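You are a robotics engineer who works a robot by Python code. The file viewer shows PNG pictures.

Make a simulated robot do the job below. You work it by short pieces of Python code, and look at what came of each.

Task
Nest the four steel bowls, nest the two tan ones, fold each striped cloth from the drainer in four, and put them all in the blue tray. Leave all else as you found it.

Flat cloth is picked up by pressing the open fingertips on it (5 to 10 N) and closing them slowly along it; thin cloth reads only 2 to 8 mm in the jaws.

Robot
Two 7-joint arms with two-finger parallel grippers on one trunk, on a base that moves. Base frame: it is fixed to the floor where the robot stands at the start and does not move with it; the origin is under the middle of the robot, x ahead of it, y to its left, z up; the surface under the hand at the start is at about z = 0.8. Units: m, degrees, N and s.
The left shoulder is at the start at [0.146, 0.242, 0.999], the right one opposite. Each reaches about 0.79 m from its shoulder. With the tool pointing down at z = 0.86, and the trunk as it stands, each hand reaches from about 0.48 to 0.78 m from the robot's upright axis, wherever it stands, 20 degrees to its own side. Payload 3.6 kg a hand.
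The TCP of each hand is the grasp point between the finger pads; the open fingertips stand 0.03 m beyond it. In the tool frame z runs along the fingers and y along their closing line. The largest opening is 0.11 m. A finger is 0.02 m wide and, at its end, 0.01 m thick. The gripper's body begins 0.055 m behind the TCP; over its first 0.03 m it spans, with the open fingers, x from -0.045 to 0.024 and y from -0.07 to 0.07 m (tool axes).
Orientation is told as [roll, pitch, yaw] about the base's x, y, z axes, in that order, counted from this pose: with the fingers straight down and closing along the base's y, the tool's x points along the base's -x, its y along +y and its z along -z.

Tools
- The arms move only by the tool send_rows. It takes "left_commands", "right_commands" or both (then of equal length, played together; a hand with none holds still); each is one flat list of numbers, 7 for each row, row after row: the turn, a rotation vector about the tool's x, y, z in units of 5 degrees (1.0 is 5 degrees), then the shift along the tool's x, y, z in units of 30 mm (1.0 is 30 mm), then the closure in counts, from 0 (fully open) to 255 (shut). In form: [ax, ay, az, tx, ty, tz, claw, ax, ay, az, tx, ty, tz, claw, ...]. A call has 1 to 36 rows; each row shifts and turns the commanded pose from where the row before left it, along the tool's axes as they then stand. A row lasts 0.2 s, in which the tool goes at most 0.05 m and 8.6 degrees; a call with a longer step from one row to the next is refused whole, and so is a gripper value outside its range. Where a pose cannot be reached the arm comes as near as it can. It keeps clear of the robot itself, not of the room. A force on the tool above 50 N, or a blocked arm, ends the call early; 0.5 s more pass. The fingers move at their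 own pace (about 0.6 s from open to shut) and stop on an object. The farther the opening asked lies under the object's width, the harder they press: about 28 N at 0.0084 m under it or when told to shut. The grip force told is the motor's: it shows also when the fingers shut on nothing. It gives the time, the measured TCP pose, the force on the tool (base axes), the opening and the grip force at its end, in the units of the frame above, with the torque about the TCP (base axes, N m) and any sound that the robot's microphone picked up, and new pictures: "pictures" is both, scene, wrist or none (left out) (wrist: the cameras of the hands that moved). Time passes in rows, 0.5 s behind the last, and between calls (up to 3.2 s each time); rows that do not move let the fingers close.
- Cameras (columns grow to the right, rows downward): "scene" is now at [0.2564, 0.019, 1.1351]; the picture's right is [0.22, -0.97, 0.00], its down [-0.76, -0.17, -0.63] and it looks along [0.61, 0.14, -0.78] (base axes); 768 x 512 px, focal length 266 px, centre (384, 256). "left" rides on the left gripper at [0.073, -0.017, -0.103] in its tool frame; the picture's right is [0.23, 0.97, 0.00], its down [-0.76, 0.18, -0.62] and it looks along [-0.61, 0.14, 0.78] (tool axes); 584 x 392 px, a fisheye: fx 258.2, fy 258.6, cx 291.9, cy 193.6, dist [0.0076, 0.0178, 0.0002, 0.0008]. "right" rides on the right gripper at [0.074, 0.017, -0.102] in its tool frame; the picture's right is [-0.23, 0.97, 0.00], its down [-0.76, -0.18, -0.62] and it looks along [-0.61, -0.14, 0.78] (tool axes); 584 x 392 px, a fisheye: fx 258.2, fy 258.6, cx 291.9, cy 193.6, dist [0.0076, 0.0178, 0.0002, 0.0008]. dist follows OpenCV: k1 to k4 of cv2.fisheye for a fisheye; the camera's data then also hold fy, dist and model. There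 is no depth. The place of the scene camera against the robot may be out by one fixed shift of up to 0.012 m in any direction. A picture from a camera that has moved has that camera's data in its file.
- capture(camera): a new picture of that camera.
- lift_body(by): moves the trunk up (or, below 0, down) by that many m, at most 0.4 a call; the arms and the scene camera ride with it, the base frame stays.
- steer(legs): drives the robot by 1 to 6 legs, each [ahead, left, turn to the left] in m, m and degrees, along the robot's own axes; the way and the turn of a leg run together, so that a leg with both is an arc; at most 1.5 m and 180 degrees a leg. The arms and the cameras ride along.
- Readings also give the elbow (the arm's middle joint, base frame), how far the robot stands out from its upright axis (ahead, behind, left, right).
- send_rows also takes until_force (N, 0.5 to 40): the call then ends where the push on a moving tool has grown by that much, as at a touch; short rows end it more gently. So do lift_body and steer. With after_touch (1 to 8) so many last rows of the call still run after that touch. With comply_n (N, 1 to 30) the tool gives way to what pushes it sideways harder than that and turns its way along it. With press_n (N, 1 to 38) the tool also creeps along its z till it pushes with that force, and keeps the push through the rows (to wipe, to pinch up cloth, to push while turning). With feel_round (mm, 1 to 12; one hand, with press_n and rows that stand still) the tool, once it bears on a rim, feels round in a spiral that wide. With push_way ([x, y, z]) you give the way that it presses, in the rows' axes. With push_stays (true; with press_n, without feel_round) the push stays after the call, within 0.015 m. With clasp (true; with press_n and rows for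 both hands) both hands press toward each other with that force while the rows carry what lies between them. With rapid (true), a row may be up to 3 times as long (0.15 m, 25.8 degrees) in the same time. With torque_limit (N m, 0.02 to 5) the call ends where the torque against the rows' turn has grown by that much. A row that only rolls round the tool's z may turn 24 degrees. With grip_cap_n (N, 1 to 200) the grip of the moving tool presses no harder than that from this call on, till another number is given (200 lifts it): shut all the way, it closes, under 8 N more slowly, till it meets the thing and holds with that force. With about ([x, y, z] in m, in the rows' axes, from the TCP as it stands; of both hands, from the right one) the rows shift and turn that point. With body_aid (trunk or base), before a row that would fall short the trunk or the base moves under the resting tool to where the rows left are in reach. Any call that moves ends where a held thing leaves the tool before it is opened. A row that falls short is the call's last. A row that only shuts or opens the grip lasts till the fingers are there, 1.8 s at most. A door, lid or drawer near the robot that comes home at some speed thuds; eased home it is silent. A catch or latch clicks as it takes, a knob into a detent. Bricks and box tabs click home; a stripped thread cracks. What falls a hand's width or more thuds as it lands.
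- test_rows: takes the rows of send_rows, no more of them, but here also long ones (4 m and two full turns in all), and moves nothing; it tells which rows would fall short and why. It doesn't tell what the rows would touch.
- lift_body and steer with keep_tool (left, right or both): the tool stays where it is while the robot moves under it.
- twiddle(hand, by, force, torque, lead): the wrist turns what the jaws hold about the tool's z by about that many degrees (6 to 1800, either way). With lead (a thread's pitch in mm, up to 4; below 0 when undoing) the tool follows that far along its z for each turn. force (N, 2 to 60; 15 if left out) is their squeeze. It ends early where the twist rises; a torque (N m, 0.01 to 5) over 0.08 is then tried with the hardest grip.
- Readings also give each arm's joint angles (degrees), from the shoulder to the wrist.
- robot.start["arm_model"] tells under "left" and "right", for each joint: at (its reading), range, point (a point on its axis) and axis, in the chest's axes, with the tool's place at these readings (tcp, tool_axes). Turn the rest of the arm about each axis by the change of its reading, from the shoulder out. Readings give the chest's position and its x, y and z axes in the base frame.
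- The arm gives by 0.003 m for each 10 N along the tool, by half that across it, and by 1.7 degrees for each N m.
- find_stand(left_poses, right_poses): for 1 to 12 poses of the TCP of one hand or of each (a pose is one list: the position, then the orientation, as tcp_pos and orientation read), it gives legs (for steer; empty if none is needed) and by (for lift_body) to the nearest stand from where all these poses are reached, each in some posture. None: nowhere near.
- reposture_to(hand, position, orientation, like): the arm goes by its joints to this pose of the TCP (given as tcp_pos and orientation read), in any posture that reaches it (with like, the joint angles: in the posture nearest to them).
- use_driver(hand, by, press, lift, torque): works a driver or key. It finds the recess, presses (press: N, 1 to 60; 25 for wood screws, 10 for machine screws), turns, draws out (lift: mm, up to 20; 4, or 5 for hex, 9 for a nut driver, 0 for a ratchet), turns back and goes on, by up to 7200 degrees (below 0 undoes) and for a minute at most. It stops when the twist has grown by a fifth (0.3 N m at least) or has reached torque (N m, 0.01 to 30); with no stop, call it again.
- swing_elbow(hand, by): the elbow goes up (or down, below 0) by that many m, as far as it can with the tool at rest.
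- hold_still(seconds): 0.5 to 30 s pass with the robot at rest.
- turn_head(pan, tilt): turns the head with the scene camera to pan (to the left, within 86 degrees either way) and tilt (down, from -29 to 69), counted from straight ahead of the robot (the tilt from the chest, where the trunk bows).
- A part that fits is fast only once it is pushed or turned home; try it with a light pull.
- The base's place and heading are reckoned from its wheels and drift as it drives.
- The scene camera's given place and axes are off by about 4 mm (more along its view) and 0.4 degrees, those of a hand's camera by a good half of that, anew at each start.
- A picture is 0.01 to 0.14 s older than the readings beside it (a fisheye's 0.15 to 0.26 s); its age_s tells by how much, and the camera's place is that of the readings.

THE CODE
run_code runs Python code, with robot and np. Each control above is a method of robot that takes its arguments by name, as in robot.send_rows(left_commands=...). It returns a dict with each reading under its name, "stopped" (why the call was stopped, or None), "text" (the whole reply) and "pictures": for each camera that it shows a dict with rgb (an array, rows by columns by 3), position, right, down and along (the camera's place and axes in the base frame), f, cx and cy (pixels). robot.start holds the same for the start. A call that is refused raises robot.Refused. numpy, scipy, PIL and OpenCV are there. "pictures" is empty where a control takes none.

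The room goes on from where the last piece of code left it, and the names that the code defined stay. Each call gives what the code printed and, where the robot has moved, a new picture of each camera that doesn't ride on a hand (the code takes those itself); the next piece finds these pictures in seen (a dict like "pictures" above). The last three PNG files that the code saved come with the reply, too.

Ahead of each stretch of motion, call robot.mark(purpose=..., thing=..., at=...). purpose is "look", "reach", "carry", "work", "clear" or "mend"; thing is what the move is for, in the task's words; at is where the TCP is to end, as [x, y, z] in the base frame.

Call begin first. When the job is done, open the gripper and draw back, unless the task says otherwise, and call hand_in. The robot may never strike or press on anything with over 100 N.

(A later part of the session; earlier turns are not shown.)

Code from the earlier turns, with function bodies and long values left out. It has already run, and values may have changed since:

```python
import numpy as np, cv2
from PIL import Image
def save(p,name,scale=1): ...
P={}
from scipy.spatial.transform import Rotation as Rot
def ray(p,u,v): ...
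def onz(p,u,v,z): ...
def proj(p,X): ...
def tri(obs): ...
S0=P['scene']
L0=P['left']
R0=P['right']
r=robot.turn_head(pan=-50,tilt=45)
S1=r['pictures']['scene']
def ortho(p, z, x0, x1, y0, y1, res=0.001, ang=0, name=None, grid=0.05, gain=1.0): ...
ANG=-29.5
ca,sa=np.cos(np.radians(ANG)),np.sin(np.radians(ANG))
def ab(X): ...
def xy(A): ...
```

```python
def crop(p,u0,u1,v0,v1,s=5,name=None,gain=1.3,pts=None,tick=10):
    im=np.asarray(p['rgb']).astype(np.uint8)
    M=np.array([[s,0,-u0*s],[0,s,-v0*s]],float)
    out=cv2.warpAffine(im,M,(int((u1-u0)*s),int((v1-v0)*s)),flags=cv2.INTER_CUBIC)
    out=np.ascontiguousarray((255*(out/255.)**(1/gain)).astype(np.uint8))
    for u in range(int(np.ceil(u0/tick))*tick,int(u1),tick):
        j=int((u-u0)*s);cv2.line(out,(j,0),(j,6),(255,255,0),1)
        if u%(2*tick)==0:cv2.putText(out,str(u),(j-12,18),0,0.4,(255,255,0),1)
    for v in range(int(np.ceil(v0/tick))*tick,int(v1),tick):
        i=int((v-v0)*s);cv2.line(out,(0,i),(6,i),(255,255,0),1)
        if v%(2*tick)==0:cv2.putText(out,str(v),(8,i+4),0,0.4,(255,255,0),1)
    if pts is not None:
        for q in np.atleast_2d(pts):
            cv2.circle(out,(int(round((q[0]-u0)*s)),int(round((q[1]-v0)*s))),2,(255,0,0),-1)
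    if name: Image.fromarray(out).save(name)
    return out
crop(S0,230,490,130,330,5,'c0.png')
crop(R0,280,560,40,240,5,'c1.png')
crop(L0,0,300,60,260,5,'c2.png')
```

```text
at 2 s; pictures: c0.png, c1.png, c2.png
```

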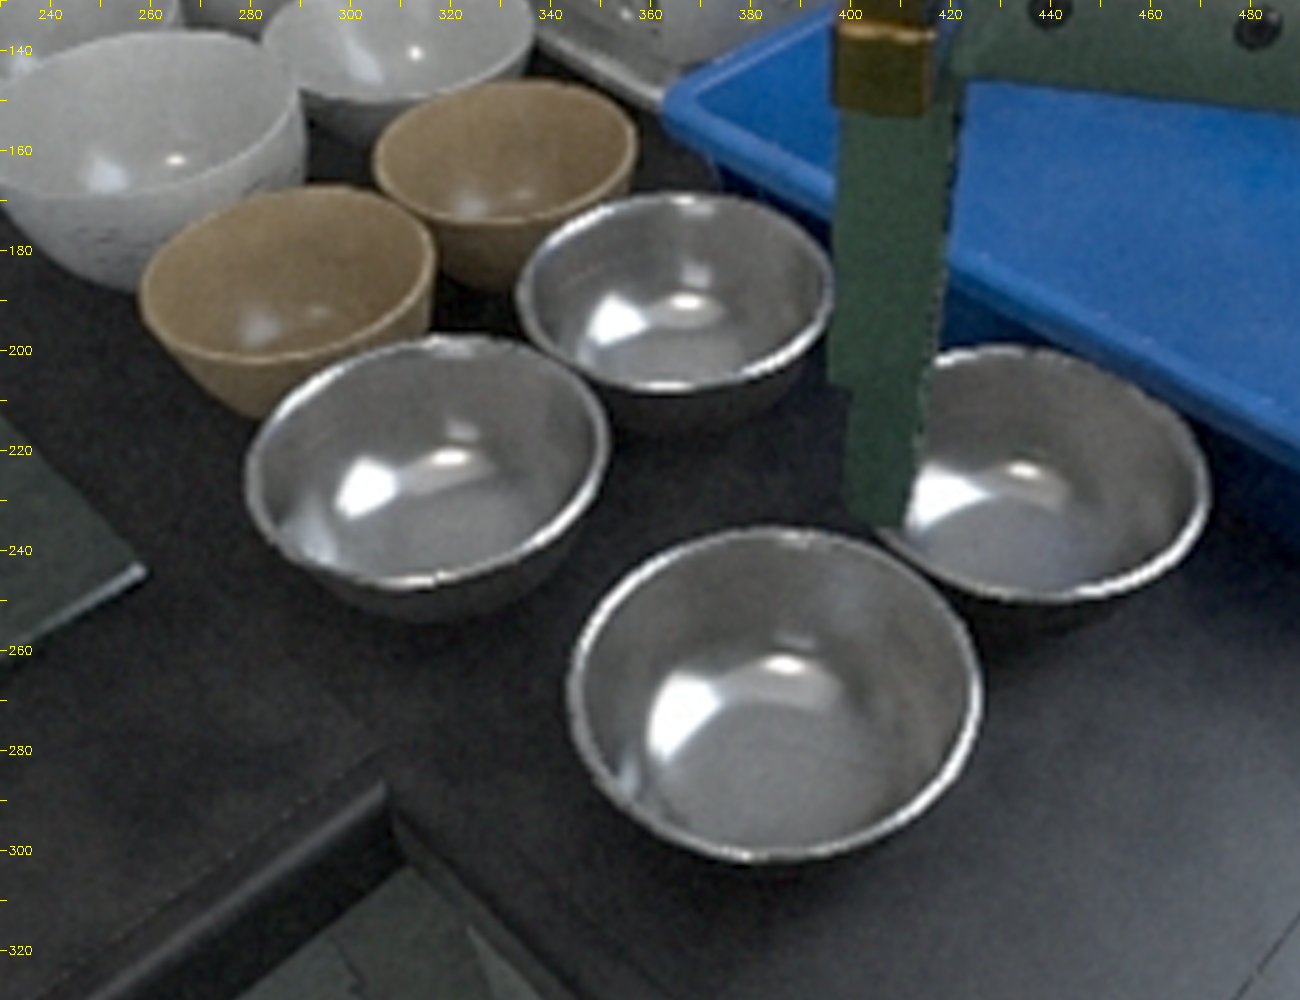

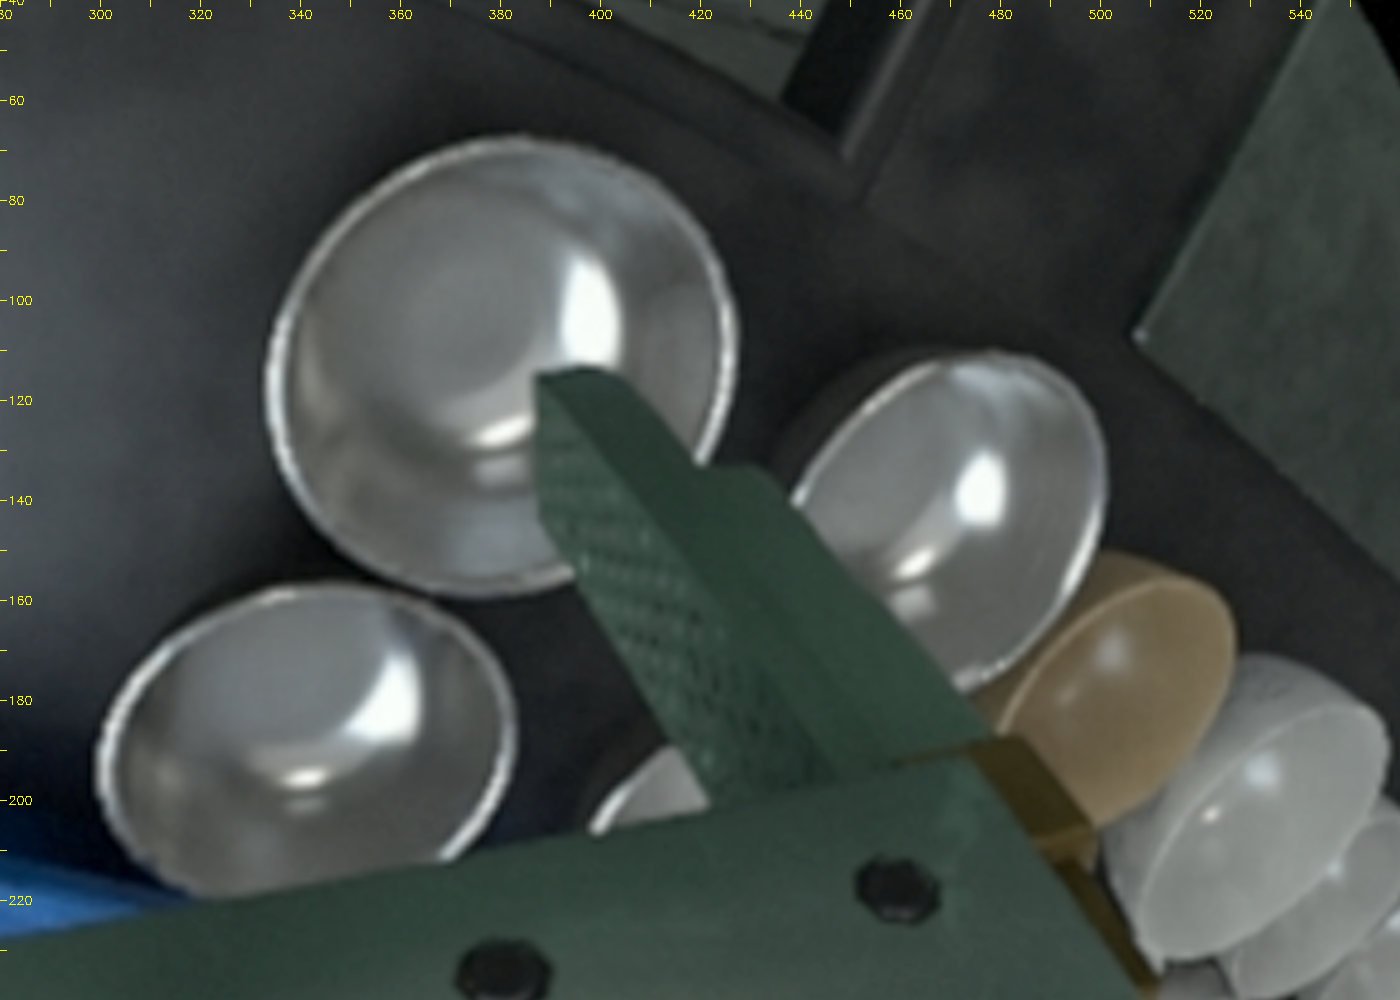

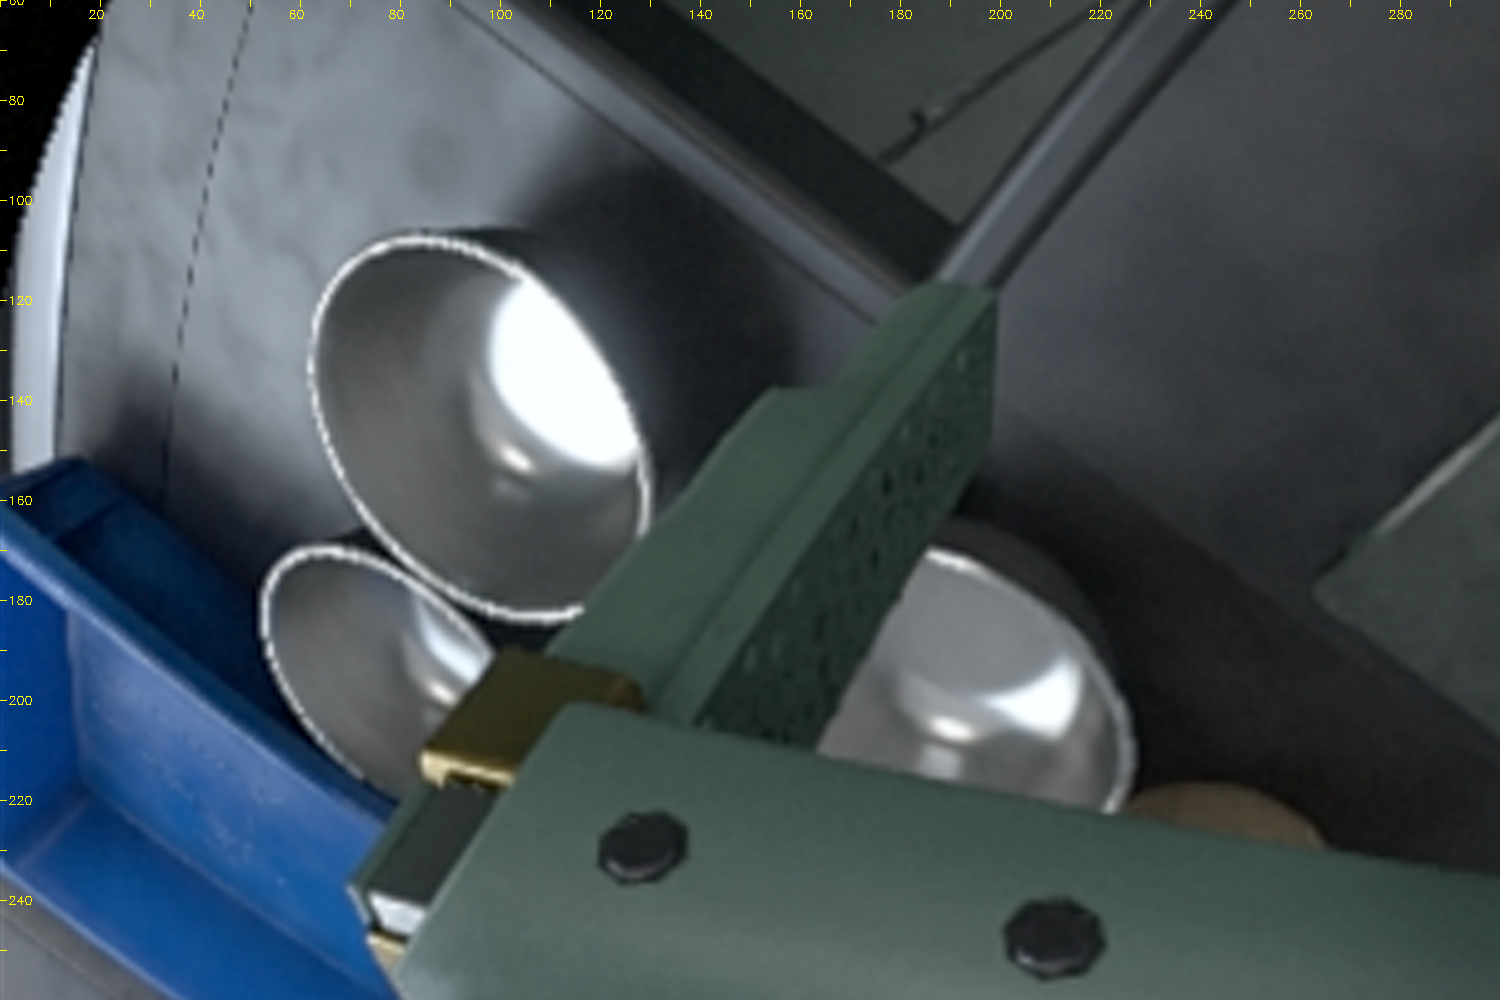

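```python
from scipy.optimize import least_squares
def cp(pts,u0,v0,s): return np.array(pts,float)/s+[u0,v0]
rim={
'A':[('S0',cp([(573,690),(610,600),(690,545),(780,533),(880,562),(950,622),(977,700),(950,775),(880,832),(780,856),(670,830),(600,765)],230,130,5)),
     ('R0',cp([(273,380),(305,260),(390,178),(510,142),(620,165),(700,240),(731,340),(710,440),(480,591),(370,560),(295,480)],280,40,5)),
     ('L0',cp([(313,370),(340,275),(420,239),(510,268),(600,370),(647,490),(530,618),(440,585),(350,490)],0,60,5)),
     ('S1',cp([(27,990),(90,880),(200,790),(270,773),(325,805),(327,860),(280,935),(200,1003)],0,0,2))],
'B':[('S0',cp([(945,358),(1020,350),(1120,380),(1180,430),(1204,490),(1180,550),(1110,588),(1040,596),(950,575),(900,545)],230,130,5)),
     ('R0',cp([(104,765),(140,680),(230,612),(330,588),(430,610),(490,665),(509,730),(485,810),(135,850)],280,40,5)),
     ('L0',cp([(266,620),(285,567),(330,549),(400,570),(470,630),(300,705),(345,762)],0,60,5)),
     ('S1',cp([(149,740),(185,680),(260,625),(330,607),(368,635),(355,685),(290,740),(200,777)],0,0,2))],
'C':[('S0',cp([(252,475),(285,405),(360,358),(450,342),(540,360),(590,400),(603,445),(575,510),(500,562),(410,582),(320,568),(270,525)],230,130,5)),
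     ('R0',cp([(800,495),(860,415),(930,365),(1000,357),(1070,390),(1103,470),(1085,560),(1040,640),(970,685)],280,40,5)),
     ('L0',cp([(935,553),(1010,585),(1080,650),(1125,740),(1115,800)],0,60,5))],
'D':[('S0',cp([(523,295),(555,238),(620,205),(690,198),(770,220),(820,265),(825,305),(780,358),(670,387),(590,375),(540,340)],230,130,5)),
     ('R0',cp([(598,828),(620,795),(660,755)],280,40,5))],
'T1':[('S0',cp([(144,295),(175,240),(250,198),(330,189),(400,208),(432,255),(400,305),(330,345),(250,361),(180,345)],230,130,5)),
     ('R0',cp([(1005,722),(1060,640),(1120,595),(1170,578),(1215,600),(1232,650),(1205,730),(1160,790),(1110,820)],280,40,5))],
'T2':[('S0',cp([(378,163),(400,120),(460,92),(530,83),(600,102),(633,145),(610,185),(550,214),(480,223),(410,205)],230,130,5))]}
ptsobs=[[('S0',(259,244.5)),('L0',(262.5,177.5)),('R0',(507,107.5))],
 [('S0',(456,358)),('S1',(267.5,425)),('R0',(270.5,53.5))]]
cams0=dict(S0=S0,S1=S1,L0=L0,R0=R0)
def adj(p,tw=np.zeros(3),tc=np.zeros(3),rc=np.zeros(3)):
    M=np.stack([p['right'],p['down'],p['along']],1)
    M2=M@Rot.from_rotvec(rc).as_matrix()
    q=dict(p);q['position']=np.array(p['position'])+tw+M@tc;q['right'],q['down'],q['along']=M2.T
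    return q
def unpack(x):
    c={}
    c['S0']=adj(S0,x[0:3],x[3:6],x[6:9]);c['S1']=adj(S1,x[0:3],x[3:6],x[6:9])
    c['L0']=adj(L0,tc=x[9:12],rc=x[12:15]);c['R0']=adj(R0,tc=x[15:18],rc=x[18:21])
    return c
names=list(rim)
th=np.linspace(0,2*np.pi,240,endpoint=False)
def circ(c,z,r): return np.stack([c[0]+r*np.cos(th),c[1]+r*np.sin(th),np.full_like(th,z)],1)
def cdist(uv,pts):
    d=np.linalg.norm(pts[:,None]-uv[None],axis=2);i=d.argmin(1)
    t=uv[(i+1)%len(uv)]-uv[i-1];t/=np.linalg.norm(t,axis=1)[:,None]
    e=pts-uv[i];return t[:,0]*e[:,1]-t[:,1]*e[:,0]
def res(x):
    c=unpack(x);o=[]
    for k,n in enumerate(names):
        z,r=(x[21],x[22]) if n in 'ABCD' else (x[23],x[24])
        C=circ(x[25+2*k:27+2*k],z,r)
        for cn,pts in rim[n]: o+=list(cdist(proj(c[cn],C),pts)/0.7)
    for k,ob in enumerate(ptsobs):
        X=x[37+3*k:40+3*k]
        for cn,uv in ob:o+=list((proj(c[cn],X)[0]-uv)/1.0)
    o+=list(x[0:3]/0.007)+list(x[3:6]/0.004)+list(x[6:9]/0.006)+list(x[9:12]/0.003)+list(x[12:15]/0.005)+list(x[15:18]/0.003)+list(x[18:21]/0.005)
    return np.array(o)
x0=np.r_[np.zeros(21),0.85,0.054,0.85,0.05,np.concatenate([xy(v) for v in [(0.372,0.285),(0.483,0.282),(0.365,0.42),(0.476,0.425),(0.388,0.53),(0.49,0.533)]]),0.483,0.281,0.807,0.37,-0.04,0.8]
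sol=least_squares(res,x0);x=sol.x
print(np.sqrt(np.mean(sol.fun**2)));print(x[:21].reshape(7,3));print(x[21:25]);print(x[37:])
for k,n in enumerate(names):print(n,x[25+2*k:27+2*k],ab(x[25+2*k:27+2*k]))
cal0=x.copy()
```

```text
0.9801907714329565
[[-0.0083 -0.     -0.0037]
 [ 0.0052  0.0037 -0.0022]
 [ 0.0069 -0.0088  0.0053]
 [ 0.0001  0.0009 -0.0027]
 [-0.0014 -0.0047  0.0018]
 [ 0.0006  0.0006  0.0031]
 [-0.0013  0.0047  0.0025]]
[0.8475 0.0533 0.8529 0.0487]
[ 0.4803  0.279   0.8092  0.3704 -0.0443  0.7989]
A [0.454  0.0628] [0.3642 0.2782]
B [0.5498 0.0063] [0.4754 0.2763]
C [0.5161 0.1868] [0.3573 0.4167]
D [0.6126 0.1347] [0.4668 0.4188]
T1 [0.5866 0.2661] [0.3795 0.5204]
T2 [0.6754 0.2191] [0.4799 0.5232]
at 2 s; pictures: none, as the robot has not moved
```

```python
RB=np.diag([-1.,1,-1])
def ori2R(o): return Rot.from_euler('xyz',o,degrees=True).as_matrix()@RB
def R2ori(R): return Rot.from_matrix(R@RB).as_euler('xyz',degrees=True)
CAL=cal0.copy()
def fix(p,cam):
    x=CAL
    if cam=='scene': return adj(p,x[0:3],x[3:6],x[6:9])
    if cam=='left': return adj(p,tc=x[9:12],rc=x[12:15])
    return adj(p,tc=x[15:18],rc=x[18:21])
def snap(cam):
    r=robot.capture(camera=cam); return fix(r['pictures'][cam],cam)
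ST=dict(r)
def upd(r):
    for k,v in r.items():
        if k!='pictures': ST[k]=v
    return r
def pose(h): return np.array(ST[h+'_tcp_pos'],float),ori2R(ST[h+'_orientation'])
AM=robot.start['arm_model']
def fk(h,q,chest=None):
    m=AM[h];R=np.eye(3);t=np.zeros(3);P=[];A=[]
    for i in range(7):
        a=np.array(m['axis'][i]);a=a/np.linalg.norm(a);p=np.array(m['point'][i])
        P.append(R@p+t);A.append(R@a)
        Ri=Rot.from_rotvec(a*np.radians(q[i]-m['at'][i])).as_matrix()
        t=t+R@(p-Ri@p);R=R@Ri
    T=R@np.array(m['tcp'])+t;Rt=R@np.array(m['tool_axes']).T
    cpos,C=chest if chest is not None else (np.array(ST['chest position']),np.array(ST['chest axes']).T)
    return cpos+C@T,C@Rt,np.array(P)@C.T+cpos,np.array(A)@C.T
def ik(h,p,R,q0=None,chest=None,it=80):
    q=np.array(ST[h+'_joint angles'] if q0 is None else q0,float);rg=np.array(AM[h]['range'])
    for i in range(it):
        T,Rt,P,A=fk(h,q,chest)
        e=np.r_[p-T,0.2*Rot.from_matrix(R@Rt.T).as_rotvec()]
        if np.linalg.norm(e)<3e-4:break
        J=np.vstack([np.cross(A,T-P).T,0.2*A.T])
        w=np.ones(7)
        for k in range(3):
            Jw=J*w;dq=w*(Jw.T@np.linalg.solve(Jw@Jw.T+1e-4*np.eye(6),e))
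            bad=((q<=rg[:,0]+2.01)&(dq<0))|((q>=rg[:,1]-2.01)&(dq>0))
            if not bad.any():break
            w[bad]=0
        dq=np.degrees(dq);dq*=min(1,12/max(np.abs(dq).max(),1e-9))
        q=np.clip(q+dq,rg[:,0]+2,rg[:,1]-2)
    return q,np.linalg.norm(e)
for h in ['left','right']:
    T,Rt,Pj,A=fk(h,ST[h+'_joint angles']);print(T,R2ori(Rt));print(Pj)
S0c,S1c,L0c,R0c=fix(S0,'scene'),fix(S1,'scene'),fix(L0,'left'),fix(R0,'right')
for n,o in dict(trayFRrim=[(S0c,596,273),(S1c,301,263)],drFL=[(S0c,554,419),(S1c,357,383),(R0c,175,34)],drBL=[(S0c,651,213),(S1c,305,193)],drFR=[(S1c,541,319)]).items():
    if len(o)>1:
        X,e=tri(o);print(n,ab(X),e)
a=ortho(S0c,0.803,0.25,0.9,-0.3,0.65,res=0.001,ang=ANG,gain=1.4)
b=ortho(S1c,0.803,0.25,0.9,-0.3,0.65,res=0.001,ang=ANG,gain=1.4)
Image.fromarray(np.vstack([a,b])).save('o0.png')
a=ortho(S0c,0.86,0.25,0.9,-0.3,0.65,res=0.001,ang=ANG,gain=1.4)
b=ortho(S1c,0.86,0.25,0.9,-0.3,0.65,res=0.001,ang=ANG,gain=1.4)
Image.fromarray(np.vstack([a,b])).save('o1.png')
```

```text
[0.3641 0.2913 0.974 ] [ 0.0744  0.5613 -0.0684]
[[0.146  0.1736 0.9983]
 [0.146  0.2417 0.9983]
 [0.1474 0.3241 1.0426]
 [0.1762 0.5096 1.1581]
 [0.2496 0.4483 1.1725]
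 [0.3659 0.291  1.164 ]
 [0.3654 0.2911 1.1089]]
[ 0.4082 -0.0277  1.0038] [-0.0202  0.329   0.0701]
[[ 0.146  -0.1737  0.9984]
 [ 0.146  -0.2417  0.9984]
 [ 0.2233 -0.2716  1.0417]
 [ 0.4101 -0.3139  1.1507]
 [ 0.4266 -0.2218  1.1749]
 [ 0.4093 -0.0277  1.1938]
 [ 0.4089 -0.0276  1.1388]]
trayFRrim [0.5253 0.0695 0.8569] [array([-0.3,  0.8]), array([-0.3, -0.6])]
drFL [0.3403 0.0409 0.834 ] [array([-0.7,  3.9]), array([-2.2, -0.4]), array([-1.5,  1.8])]
drBL [0.757  0.0331 0.8304] [array([ 1.7, -2.4]), array([0.7, 1.9])]
at 2 s; pictures: o0.png, o1.png
```

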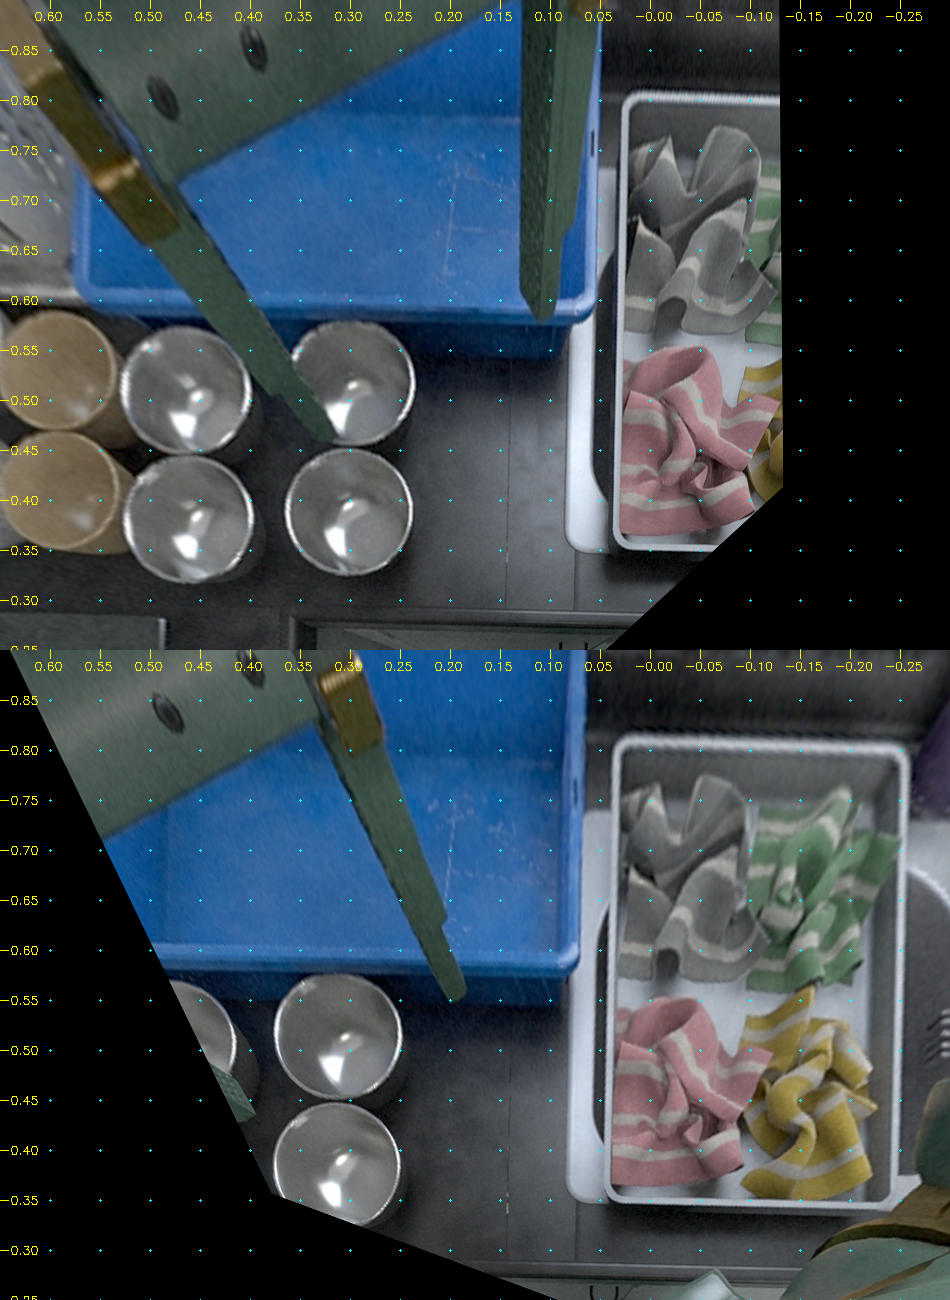

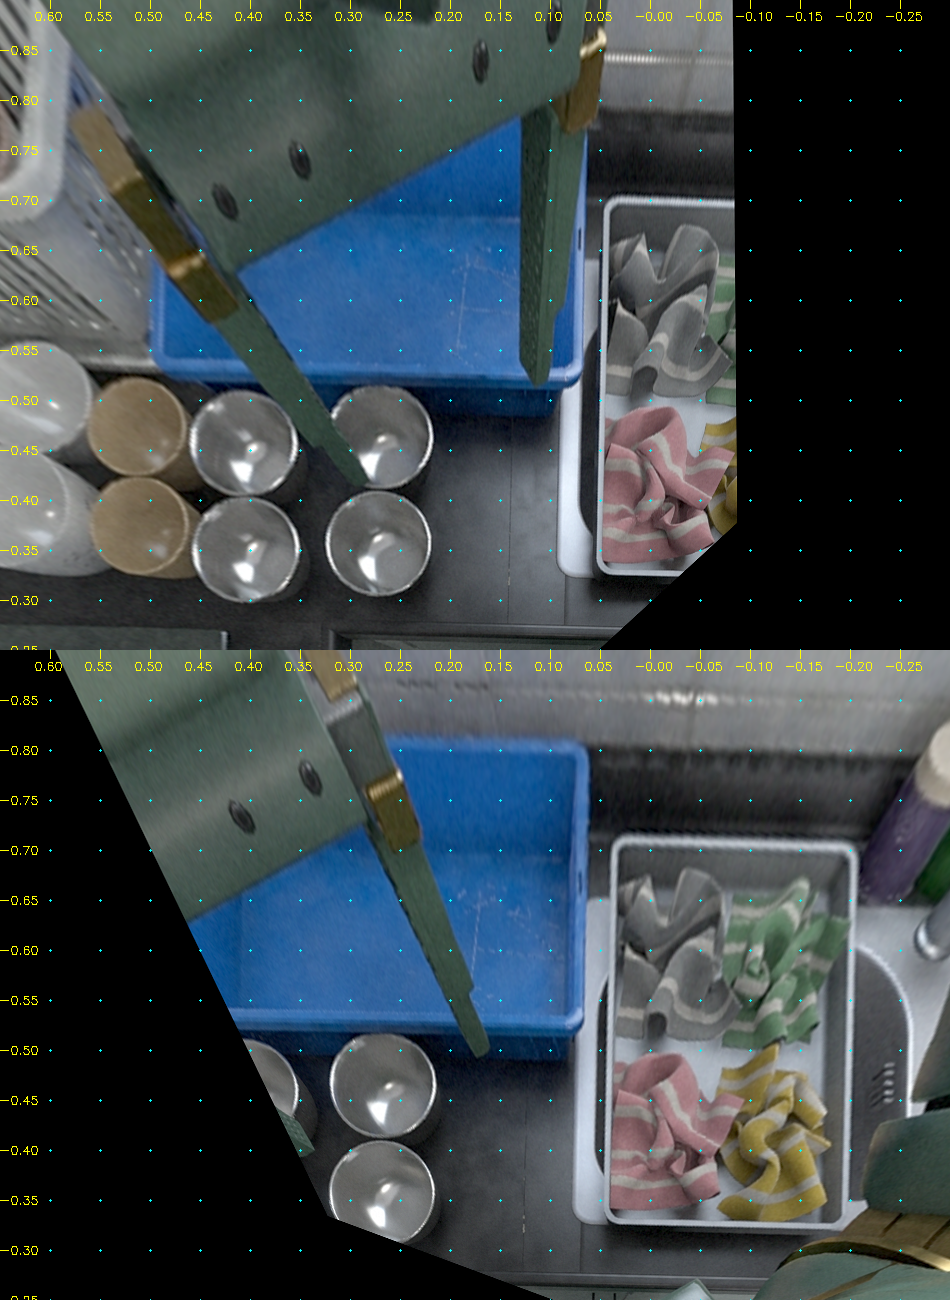

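```python
from scipy.spatial.transform import Slerp
from scipy.interpolate import PchipInterpolator
def Rab(yaw=0,pitch=0,roll=0):
    # yaw: from the counter's depth axis; pitch>0: fingers point away from robot (towards tool -x); roll>0: fingers point to tool +y
    return Rot.from_euler('z',ANG+yaw,degrees=True).as_matrix()@Rot.from_euler('x',roll,degrees=True).as_matrix()@Rot.from_euler('y',-pitch,degrees=True).as_matrix()@RB
def claw(g): return float(np.clip(255*(1-g/0.11),0,255))
GAP={'left':0.11,'right':0.11}
def rows_from(p0,R0,seq):
    out=[]
    for p,R,g in seq:
        out+=list(np.degrees(Rot.from_matrix(R0.T@R).as_rotvec())/5)+list(R0.T@(p-p0)/0.03)+[claw(g)]
        p0,R0=p,R
    return [float(v) for v in out]
def test(h,wps):
    p0,R0=pose(h)
    r=robot.test_rows(**{h+'_commands':rows_from(p0,R0,[(p,R,GAP[h]) for p,R in wps])})
    return r['text']
def bowlgrasp(c,r,zrim,yaw,tilt=15,depth=0.016,pitch=0):
    # pinch on the rim at the tool's -y side of the bowl
    R=Rab(yaw,pitch,tilt)
    yv=np.array([-np.sin(np.radians(ANG+yaw)),np.cos(np.radians(ANG+yaw)),0])
    rimp=np.r_[xy(c),zrim]-r*yv
    return rimp+R[:,2]*(depth-0.03),R
p,R=bowlgrasp((0.364,0.278),0.052,0.848,0);print(p,R)
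for c in [(0.364,0.278),(0.475,0.276),(0.357,0.417),(0.467,0.419),(0.38,0.52),(0.48,0.523),(0.725,0.29),(0.72,0.41),(0.605,0.42)]:
    for yaw,pit in [(0,0),(-30,0),(-30,15),(0,20)]:
        p,R=bowlgrasp(c,0.052,0.85,yaw,pitch=pit)
        q,e=ik('right',p,R);print(c,yaw,pit,np.round(q),round(e,4))
p,R=bowlgrasp((0.364,0.278),0.052,0.848,0)
print(test('right',[(p,R)]))
p2,R2=bowlgrasp((0.72,0.41),0.049,0.857,-30,pitch=15)
print(test('right',[(p+[0,0,0.1],R),(p2+[0,0,0.06],R2),(p2,R2)]))
```

```text
[0.4263 0.0143 0.8615] [[-0.8704  0.4756  0.1274]
 [ 0.4924  0.8407  0.2253]
 [ 0.      0.2588 -0.9659]]
(0.364, 0.278) 0 0 [ 118.   19.  -87.  123. -120.   95.  -74.] 0.0003
(0.364, 0.278) -30 0 [ 121.   10.  -88.  124. -127.  103.  -38.] 0.0001
(0.364, 0.278) -30 15 [ 129.   -1.  -94.  119. -128.  113.  -37.] 0.0
(0.364, 0.278) 0 20 [ 129.    8.  -96.  127. -133.  105.  -61.] 0.0
(0.475, 0.276) 0 0 [ 117.   29.  -89.  111. -117.   93.  -96.] 0.0
(0.475, 0.276) -30 0 [ 119.   23.  -90.  115. -125.  100.  -58.] 0.0
(0.475, 0.276) -30 15 [ 127.   14.  -97.  114. -131.  109.  -54.] 0.0
(0.475, 0.276) 0 20 [ 125.   23.  -98.  120. -134.   99.  -79.] 0.0
(0.357, 0.417) 0 0 [ 119.   -4.  -89.   90. -118.   93.  -84.] 0.0
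(0.357, 0.417) -30 0 [ 121.  -11.  -91.   89. -124.   99.  -51.] 0.0002
(0.357, 0.417) -30 15 [ 128.  -20.  -97.   81. -125.  108.  -53.] 0.0
(0.357, 0.417) 0 20 [ 127.  -11.  -97.   93. -129.   99.  -73.] 0.0
(0.467, 0.419) 0 0 [ 117.    3.  -90.   77. -115.   92. -103.] 0.0001
(0.467, 0.419) -30 0 [ 119.   -2.  -91.   80. -123.   97.  -67.] 0.0
(0.467, 0.419) -30 15 [ 125.  -11.  -99.   75. -127.  105.  -66.] 0.0
(0.467, 0.419) 0 20 [ 124.   -2.  -98.   85. -130.   95.  -87.] 0.0
(0.38, 0.52) 0 0 [ 118.  -21.  -90.   53. -114.   91. -103.] 0.0066
(0.38, 0.52) -30 0 [ 120.  -21.  -92.   61. -119.   90.  -63.] 0.0263
(0.38, 0.52) -30 15 [ 113.  -21.  -84.   66. -145.  109.  -66.] 0.0561
(0.38, 0.52) 0 20 [ 120.  -21.  -94.   65. -132.   95.  -88.] 0.0233
(0.48, 0.523) 0 0 [ 116.  -21.  -90.   34. -111.   91. -122.] 0.0111
(0.48, 0.523) -30 0 [ 118.  -21.  -94.   43. -116.   90.  -81.] 0.0178
(0.48, 0.523) -30 15 [ 113.  -21.  -84.   51. -146.  105.  -80.] 0.04
(0.48, 0.523) 0 20 [ 116.  -21.  -90.   47. -136.   94. -106.] 0.0089
(0.725, 0.29) 0 0 [ 117.   16.  -94.   43. -106.   97. -153.] 0.0002
(0.725, 0.29) -30 0 [ 117.   20.  -92.   61. -116.   93. -107.] 0.0
(0.725, 0.29) -30 15 [ 120.   18.  -98.   68. -128.   95.  -96.] 0.0
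(0.725, 0.29) 0 20 [ 118.   24.  -95.   70. -124.   85. -124.] 0.0
(0.72, 0.41) 0 0 [ 116.   -6. -100.   16.  -95.   91. -156.] 0.0383
(0.72, 0.41) -30 0 [ 116.  -10.  -99.   16. -104.   91. -121.] 0.0176
(0.72, 0.41) -30 15 [ 117.  -15. -104.   17. -116.   91. -112.] 0.0113
(0.72, 0.41) 0 20 [ 115.  -13.  -93.   11. -117.   82. -146.] 0.0006
(0.605, 0.42) 0 0 [ 116.   -2.  -92.   42. -109.   94. -135.] 0.0001
(0.605, 0.42) -30 0 [ 117.   -1.  -92.   54. -118.   94.  -93.] 0.0001
(0.605, 0.42) -30 15 [ 121.   -7. -100.   54. -126.   99.  -87.] 0.0003
(0.605, 0.42) 0 20 [ 119.    2.  -97.   63. -127.   88. -110.] 0.0
every row is in reach
right hand would fall short: row 2, 3 (row 2: the arm is stretched; short by 0.026 m and 3.0 degrees; the last pose is in reach with the trunk moved by -0.05 m; with body_aid the robot looks for a place from which the rows are in reach)
at 2 s; pictures: scene
```

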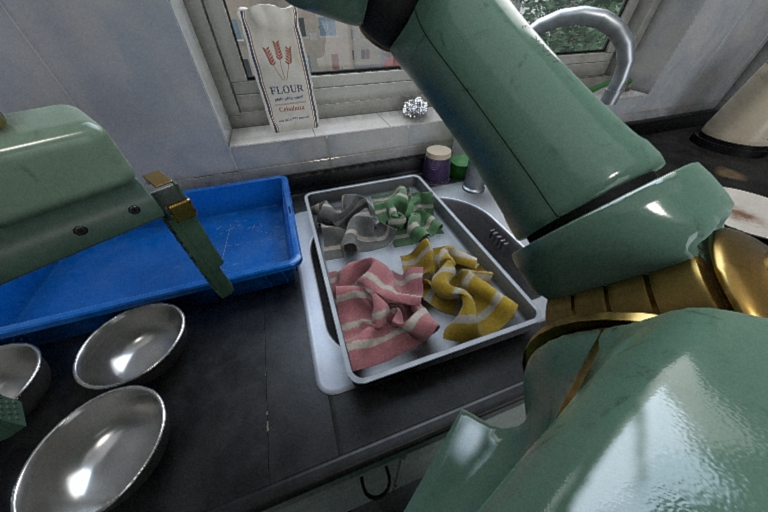

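```python
from scipy.ndimage import uniform_filter1d
def W(A,R=None,g=None,v=0.2,T=None):
    # waypoint: A in counter frame (a,b,z)
    return dict(p=xy(A),R=R,g=g,v=v,T=T)
def WP(p,R=None,g=None,v=0.2,T=None): return dict(p=np.array(p,float),R=R,g=g,v=v,T=T)
def durs(h,wps,w=38):
    p0,R0=pose(h);D=[]
    for k in wps:
        R=R0 if k['R'] is None else k['R']
        ang=np.degrees(Rot.from_matrix(R0.T@R).magnitude())
        D.append(max(np.linalg.norm(k['p']-p0)/k['v'],ang/w,k['T'] or 0,0.02));p0,R0=k['p'],R
    return np.array(D)
def plan(h,wps,smooth=0.4,D=None):
    p0,R0=pose(h);g0=GAP[h]
    if D is None:D=durs(h,wps)
    P=[p0];Q=[R0];G=[g0]
    for k in wps:
        P.append(k['p']);Q.append(Q[-1] if k['R'] is None else k['R']);G.append(G[-1] if k['g'] is None else k['g'])
    t=np.r_[0,np.cumsum(D)];n=int(np.ceil((t[-1]+smooth)/0.2-1e-6))
    t=t*(n*0.2-smooth)/t[-1]+smooth/2
    tt=np.arange(0,n*20+1)*0.01;tc=np.clip(tt,t[0],t[-1])
    P=np.array(P);X=np.stack([np.interp(tc,t,P[:,i]) for i in range(3)],1)
    q=Slerp(t,Rot.from_matrix(np.array(Q)))(tc).as_quat()
    for i in range(1,len(q)):
        if q[i]@q[i-1]<0:q[i]*=-1
    g=np.interp(tc,t,G)
    m=int(round(smooth*100))|1
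    if m>1:
        X=uniform_filter1d(X,m,axis=0,mode='nearest');q=uniform_filter1d(q,m,axis=0,mode='nearest')
    return [(X[i],Rot.from_quat(q[i]).as_matrix(),g[i]) for i in range(20,len(tt),20)]
def plan2(wl,wr,smooth=0.4):
    o={}
    if wl and wr and len(wl)==len(wr):
        D=np.maximum(durs('left',wl),durs('right',wr));return dict(left=plan('left',wl,smooth,D),right=plan('right',wr,smooth,D))
    if wl:o['left']=plan('left',wl,smooth)
    if wr:o['right']=plan('right',wr,smooth)
    n=max(len(s) for s in o.values())
    return {h:s+[s[-1]]*(n-len(s)) for h,s in o.items()}
def status(hs=('left','right')):
    for h in hs:
        p,R=pose(h);print(h,'ab',ab(p),'ori',ST[h+'_orientation'],'F',ST[h+'_wrist_force'],'gap',ST[h+'_finger_gap'],'grip',ST[h+'_grip_force'],'q',ST[h+'_joint angles'])
def check(seqs):
    n=len(next(iter(seqs.values())));k=int(np.ceil(n/36))
    idx=sorted(set(list(range(k-1,n,k))+[n-1]))[-36:]
    r=robot.test_rows(**{h+'_commands':rows_from(*pose(h),[s[i] for i in idx]) for h,s in seqs.items()})
    return r['text']
PIC={}
def play(seqs,quiet=False,force=False,**kw):
    if not force:
        t=check(seqs)
        if 'short' in t: raise RuntimeError(t)
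    n=len(next(iter(seqs.values())));k=int(np.ceil(n/36));m=int(np.ceil(n/k))
    for i in range(0,n,m):
        r=upd(robot.send_rows(**{h+'_commands':rows_from(*pose(h),s[i:i+m]) for h,s in seqs.items()},**kw))
        for h,s in seqs.items():GAP[h]=s[min(i+m,n)-1][2]
        if r['stopped']:print('STOPPED',r['stopped']);break
    for c,p in r['pictures'].items():PIC[c]=fix(p,c)
    for l in r['text'].split('\n'):
        if any(w in l for w in ['sound','heard','short','thud','left the']):print('  !',l)
    if not quiet:
        status(seqs.keys())
        for h,s in seqs.items():
            p,R=pose(h);print('  rows',n,'err',p-s[-1][0],round(np.degrees(Rot.from_matrix(R.T@s[-1][1]).magnitude()),1),'chest',ST['chest position'])
    return r
def go(left=None,right=None,smooth=0.4,**kw): return play(plan2(left,right,smooth),**kw)
def grip(h,g,n=1,**kw):
    hs=[h] if isinstance(h,str) else h
    r=upd(robot.send_rows(**{x+'_commands':[0,0,0,0,0,0,claw(g)]*n for x in hs},**kw))
    for x in hs:GAP[x]=g
    for c,p in r['pictures'].items():PIC[c]=fix(p,c)
    status(hs);return r
def mark(purpose,thing,p): robot.mark(purpose=purpose,thing=thing,at=[float(round(v,4)) for v in p])
PIT=28
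STK=(0.722,0.412)
for nm,c,yaw in [('A',(0.3642,0.2782),30),('B',(0.4754,0.2763),5),('C',(0.3573,0.4167),25),('D',(0.4668,0.4188),5)]:
    p,R=bowlgrasp(c,0.052,0.848,yaw,pitch=PIT)
    for y2 in [0,10]:
        p2,R2=bowlgrasp(STK,0.052,0.855,y2,pitch=PIT)
        print(nm,y2,test('right',[(p+[0,0,0.06],R),(p,R),(p+[0,0,0.08],R),(p2+[-0.02,0,0.1],R2),(p2+[0,0,0.06],R2),(p2,R2)]))
for nm,c in [('T1',(0.3795,0.5204)),('T2',(0.4799,0.5232))]:
    p,R=bowlgrasp(c,0.048,0.853,0,pitch=15)
    p2,R2=bowlgrasp((0.607,0.42),0.048,0.858,0,pitch=15)
    print(nm,test('left',[(p+[0,0,0.06],R),(p,R),(p+[0,0,0.08],R),(p2+[0,0,0.08],R2),(p2,R2)]))
```

```text
A 0 every row is in reach
A 10 every row is in reach
B 0 every row is in reach
B 10 every row is in reach
C 0 every row is in reach
C 10 every row is in reach
D 0 every row is in reach
D 10 every row is in reach
T1 left hand would fall short: row 4, 5 (row 4: joint 2, 7 at its end (1 is at the shoulder); short by 0.181 m and 0.0 degrees; another posture of the arm reaches the last pose; with body_aid the robot looks for a place from which the rows are in reach)
T2 left hand would fall short: row 1, 2, 3, 4, 5 (row 1: joint 2, 7 at its end (1 is at the shoulder); short by 0.035 m and 4.0 degrees; another posture of the arm reaches the last pose; with body_aid the robot looks for a place from which the rows are in reach)
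at 2 s; pictures: scene
```

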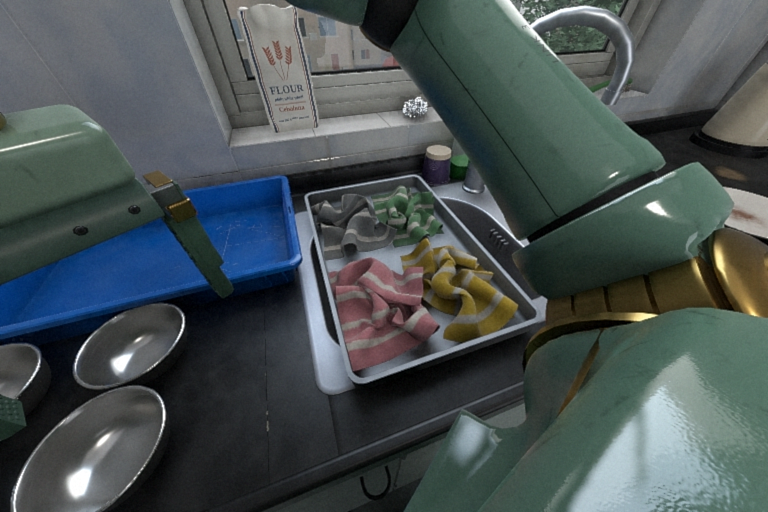

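```python
BOWL=dict(A=(0.3642,0.2782),B=(0.4754,0.2763),C=(0.3573,0.4167),D=(0.4668,0.4188),T1=(0.3795,0.5204),T2=(0.4799,0.5232))
pg,Rg=bowlgrasp(BOWL['A'],0.052,0.848,30,pitch=PIT)
pre=pg-Rg[:,2]*0.05
mark('reach','steel bowl',pre)
upd(robot.turn_head(pan=-5,tilt=50))
go(right=[WP(pre,Rg,0.04)],pictures='both')
save(PIC['right'],'r.png',2)
C=circ(xy(BOWL['A']),0.8475,0.0533)
crop(PIC['right'],100,500,0,300,3,'r.png',pts=proj(PIC['right'],C[::6]))
```

```text
right ab [0.3709 0.205  0.9029] ori [16.8, -26.8, -7.4] F [0.4, -0.3, -0.2] gap 0.0405 grip 0.0 q [130.8, 19.5, -90.5, 136.2, -133.8, 98.0, -86.3]
  rows 7 err [-0.0007 -0.0001  0.0003] 0.2 chest [0.1278, 0.0001, 1.0052]
at 5 s; pictures: scene, r.png
```

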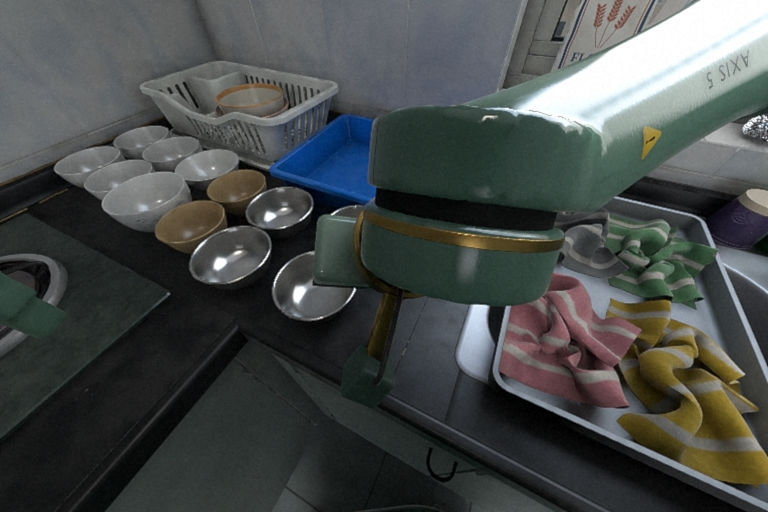

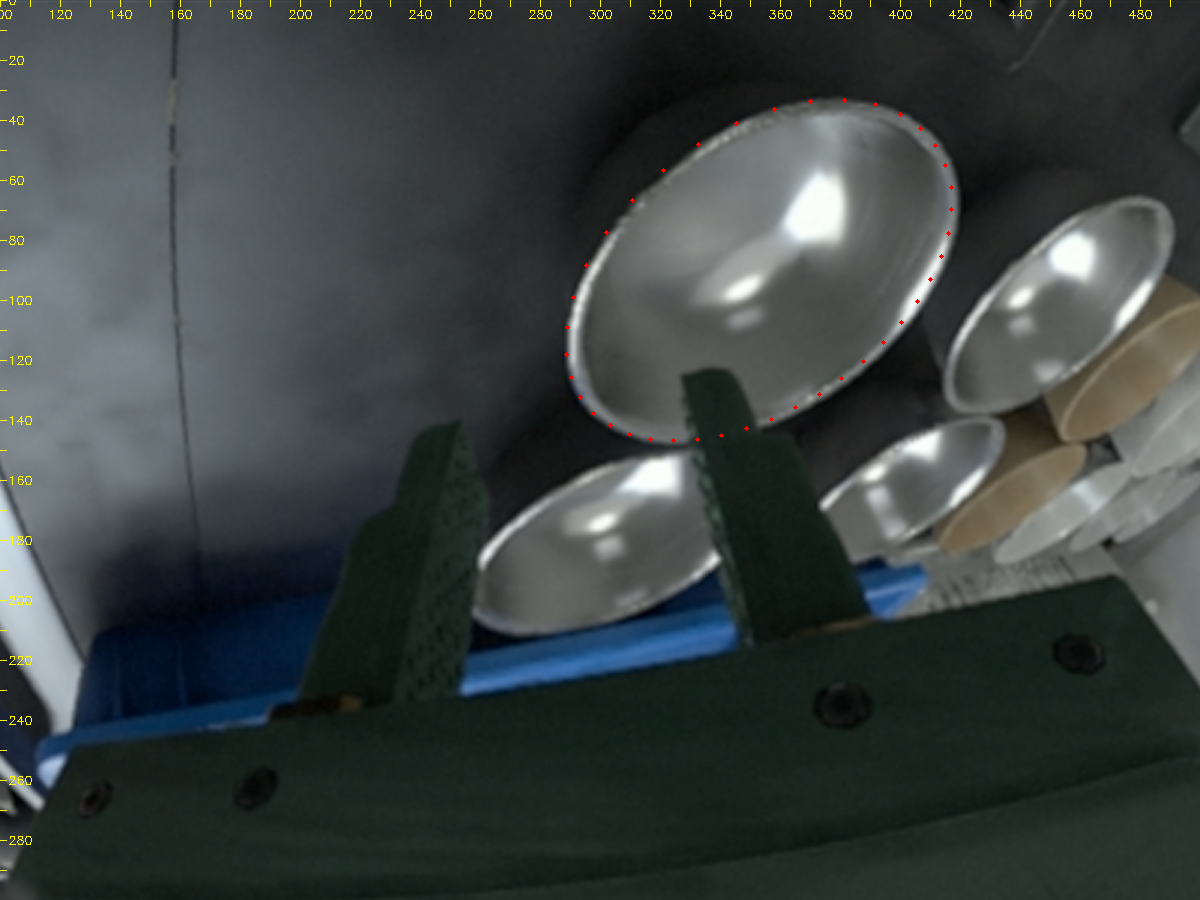

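```python
mark('reach','steel bowl',pg)
go(right=[WP(pg,Rg,0.03,v=0.1)])
r=grip('right',0,grip_cap_n=25,pictures='both')
crop(PIC['right'],100,500,0,300,3,'r.png',pts=proj(PIC['right'],C[::6]))
```

```text
right ab [0.3866 0.2278 0.8603] ori [16.7, -27.0, -7.0] F [0.2, -0.3, -0.5] gap 0.0304 grip 0.0 q [125.9, 17.7, -97.1, 132.3, -140.9, 93.6, -85.7]
  rows 5 err [0.0007 0.0004 0.0004] 0.3 chest [0.1279, 0.0001, 1.0051]
right ab [0.3855 0.227  0.8607] ori [16.9, -27.3, -7.1] F [0.3, -1.0, 1.4] gap 0.0019 grip 27.0 q [126.1, 17.6, -97.2, 132.6, -141.3, 93.8, -85.3]
at 8 s; pictures: scene, r.png
```

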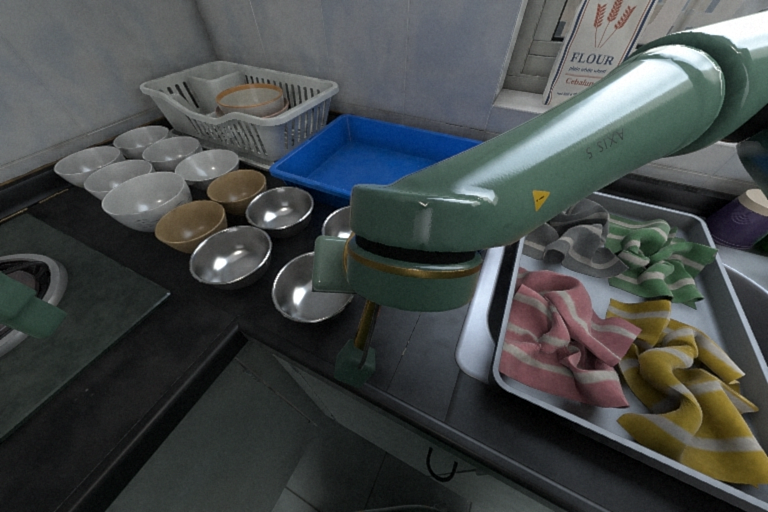

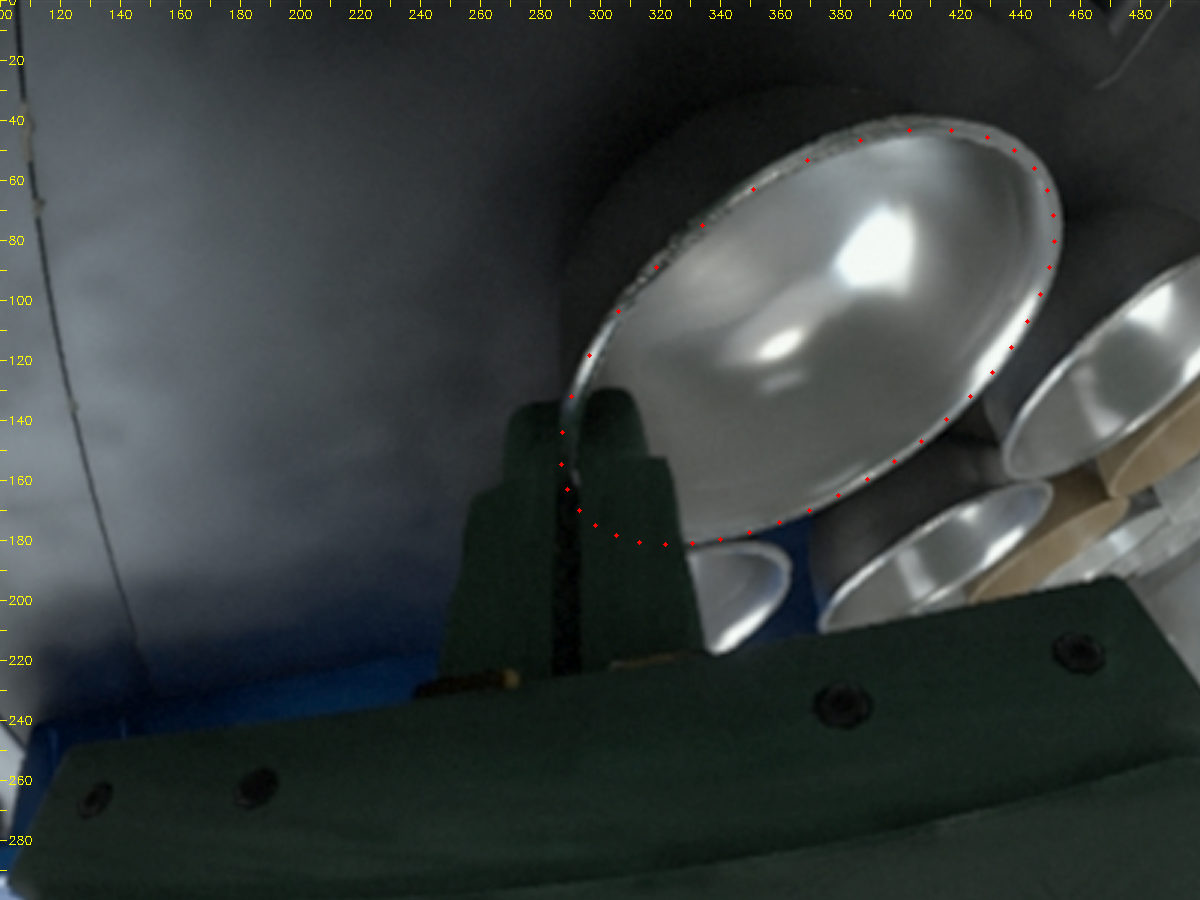

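```python
S2=PIC['scene']
a=ortho(S2,0.803,0.45,0.95,0.0,0.65,res=0.001,ang=ANG,gain=1.4)
b=ortho(S2,0.857,0.45,0.95,0.0,0.65,res=0.001,ang=ANG,gain=1.4)
Image.fromarray(np.hstack([a,b])).save('o0.png')
crop(S2,240,500,90,230,5,'c0.png')
```

```text
at 8 s; pictures: o0.png, c0.png
```

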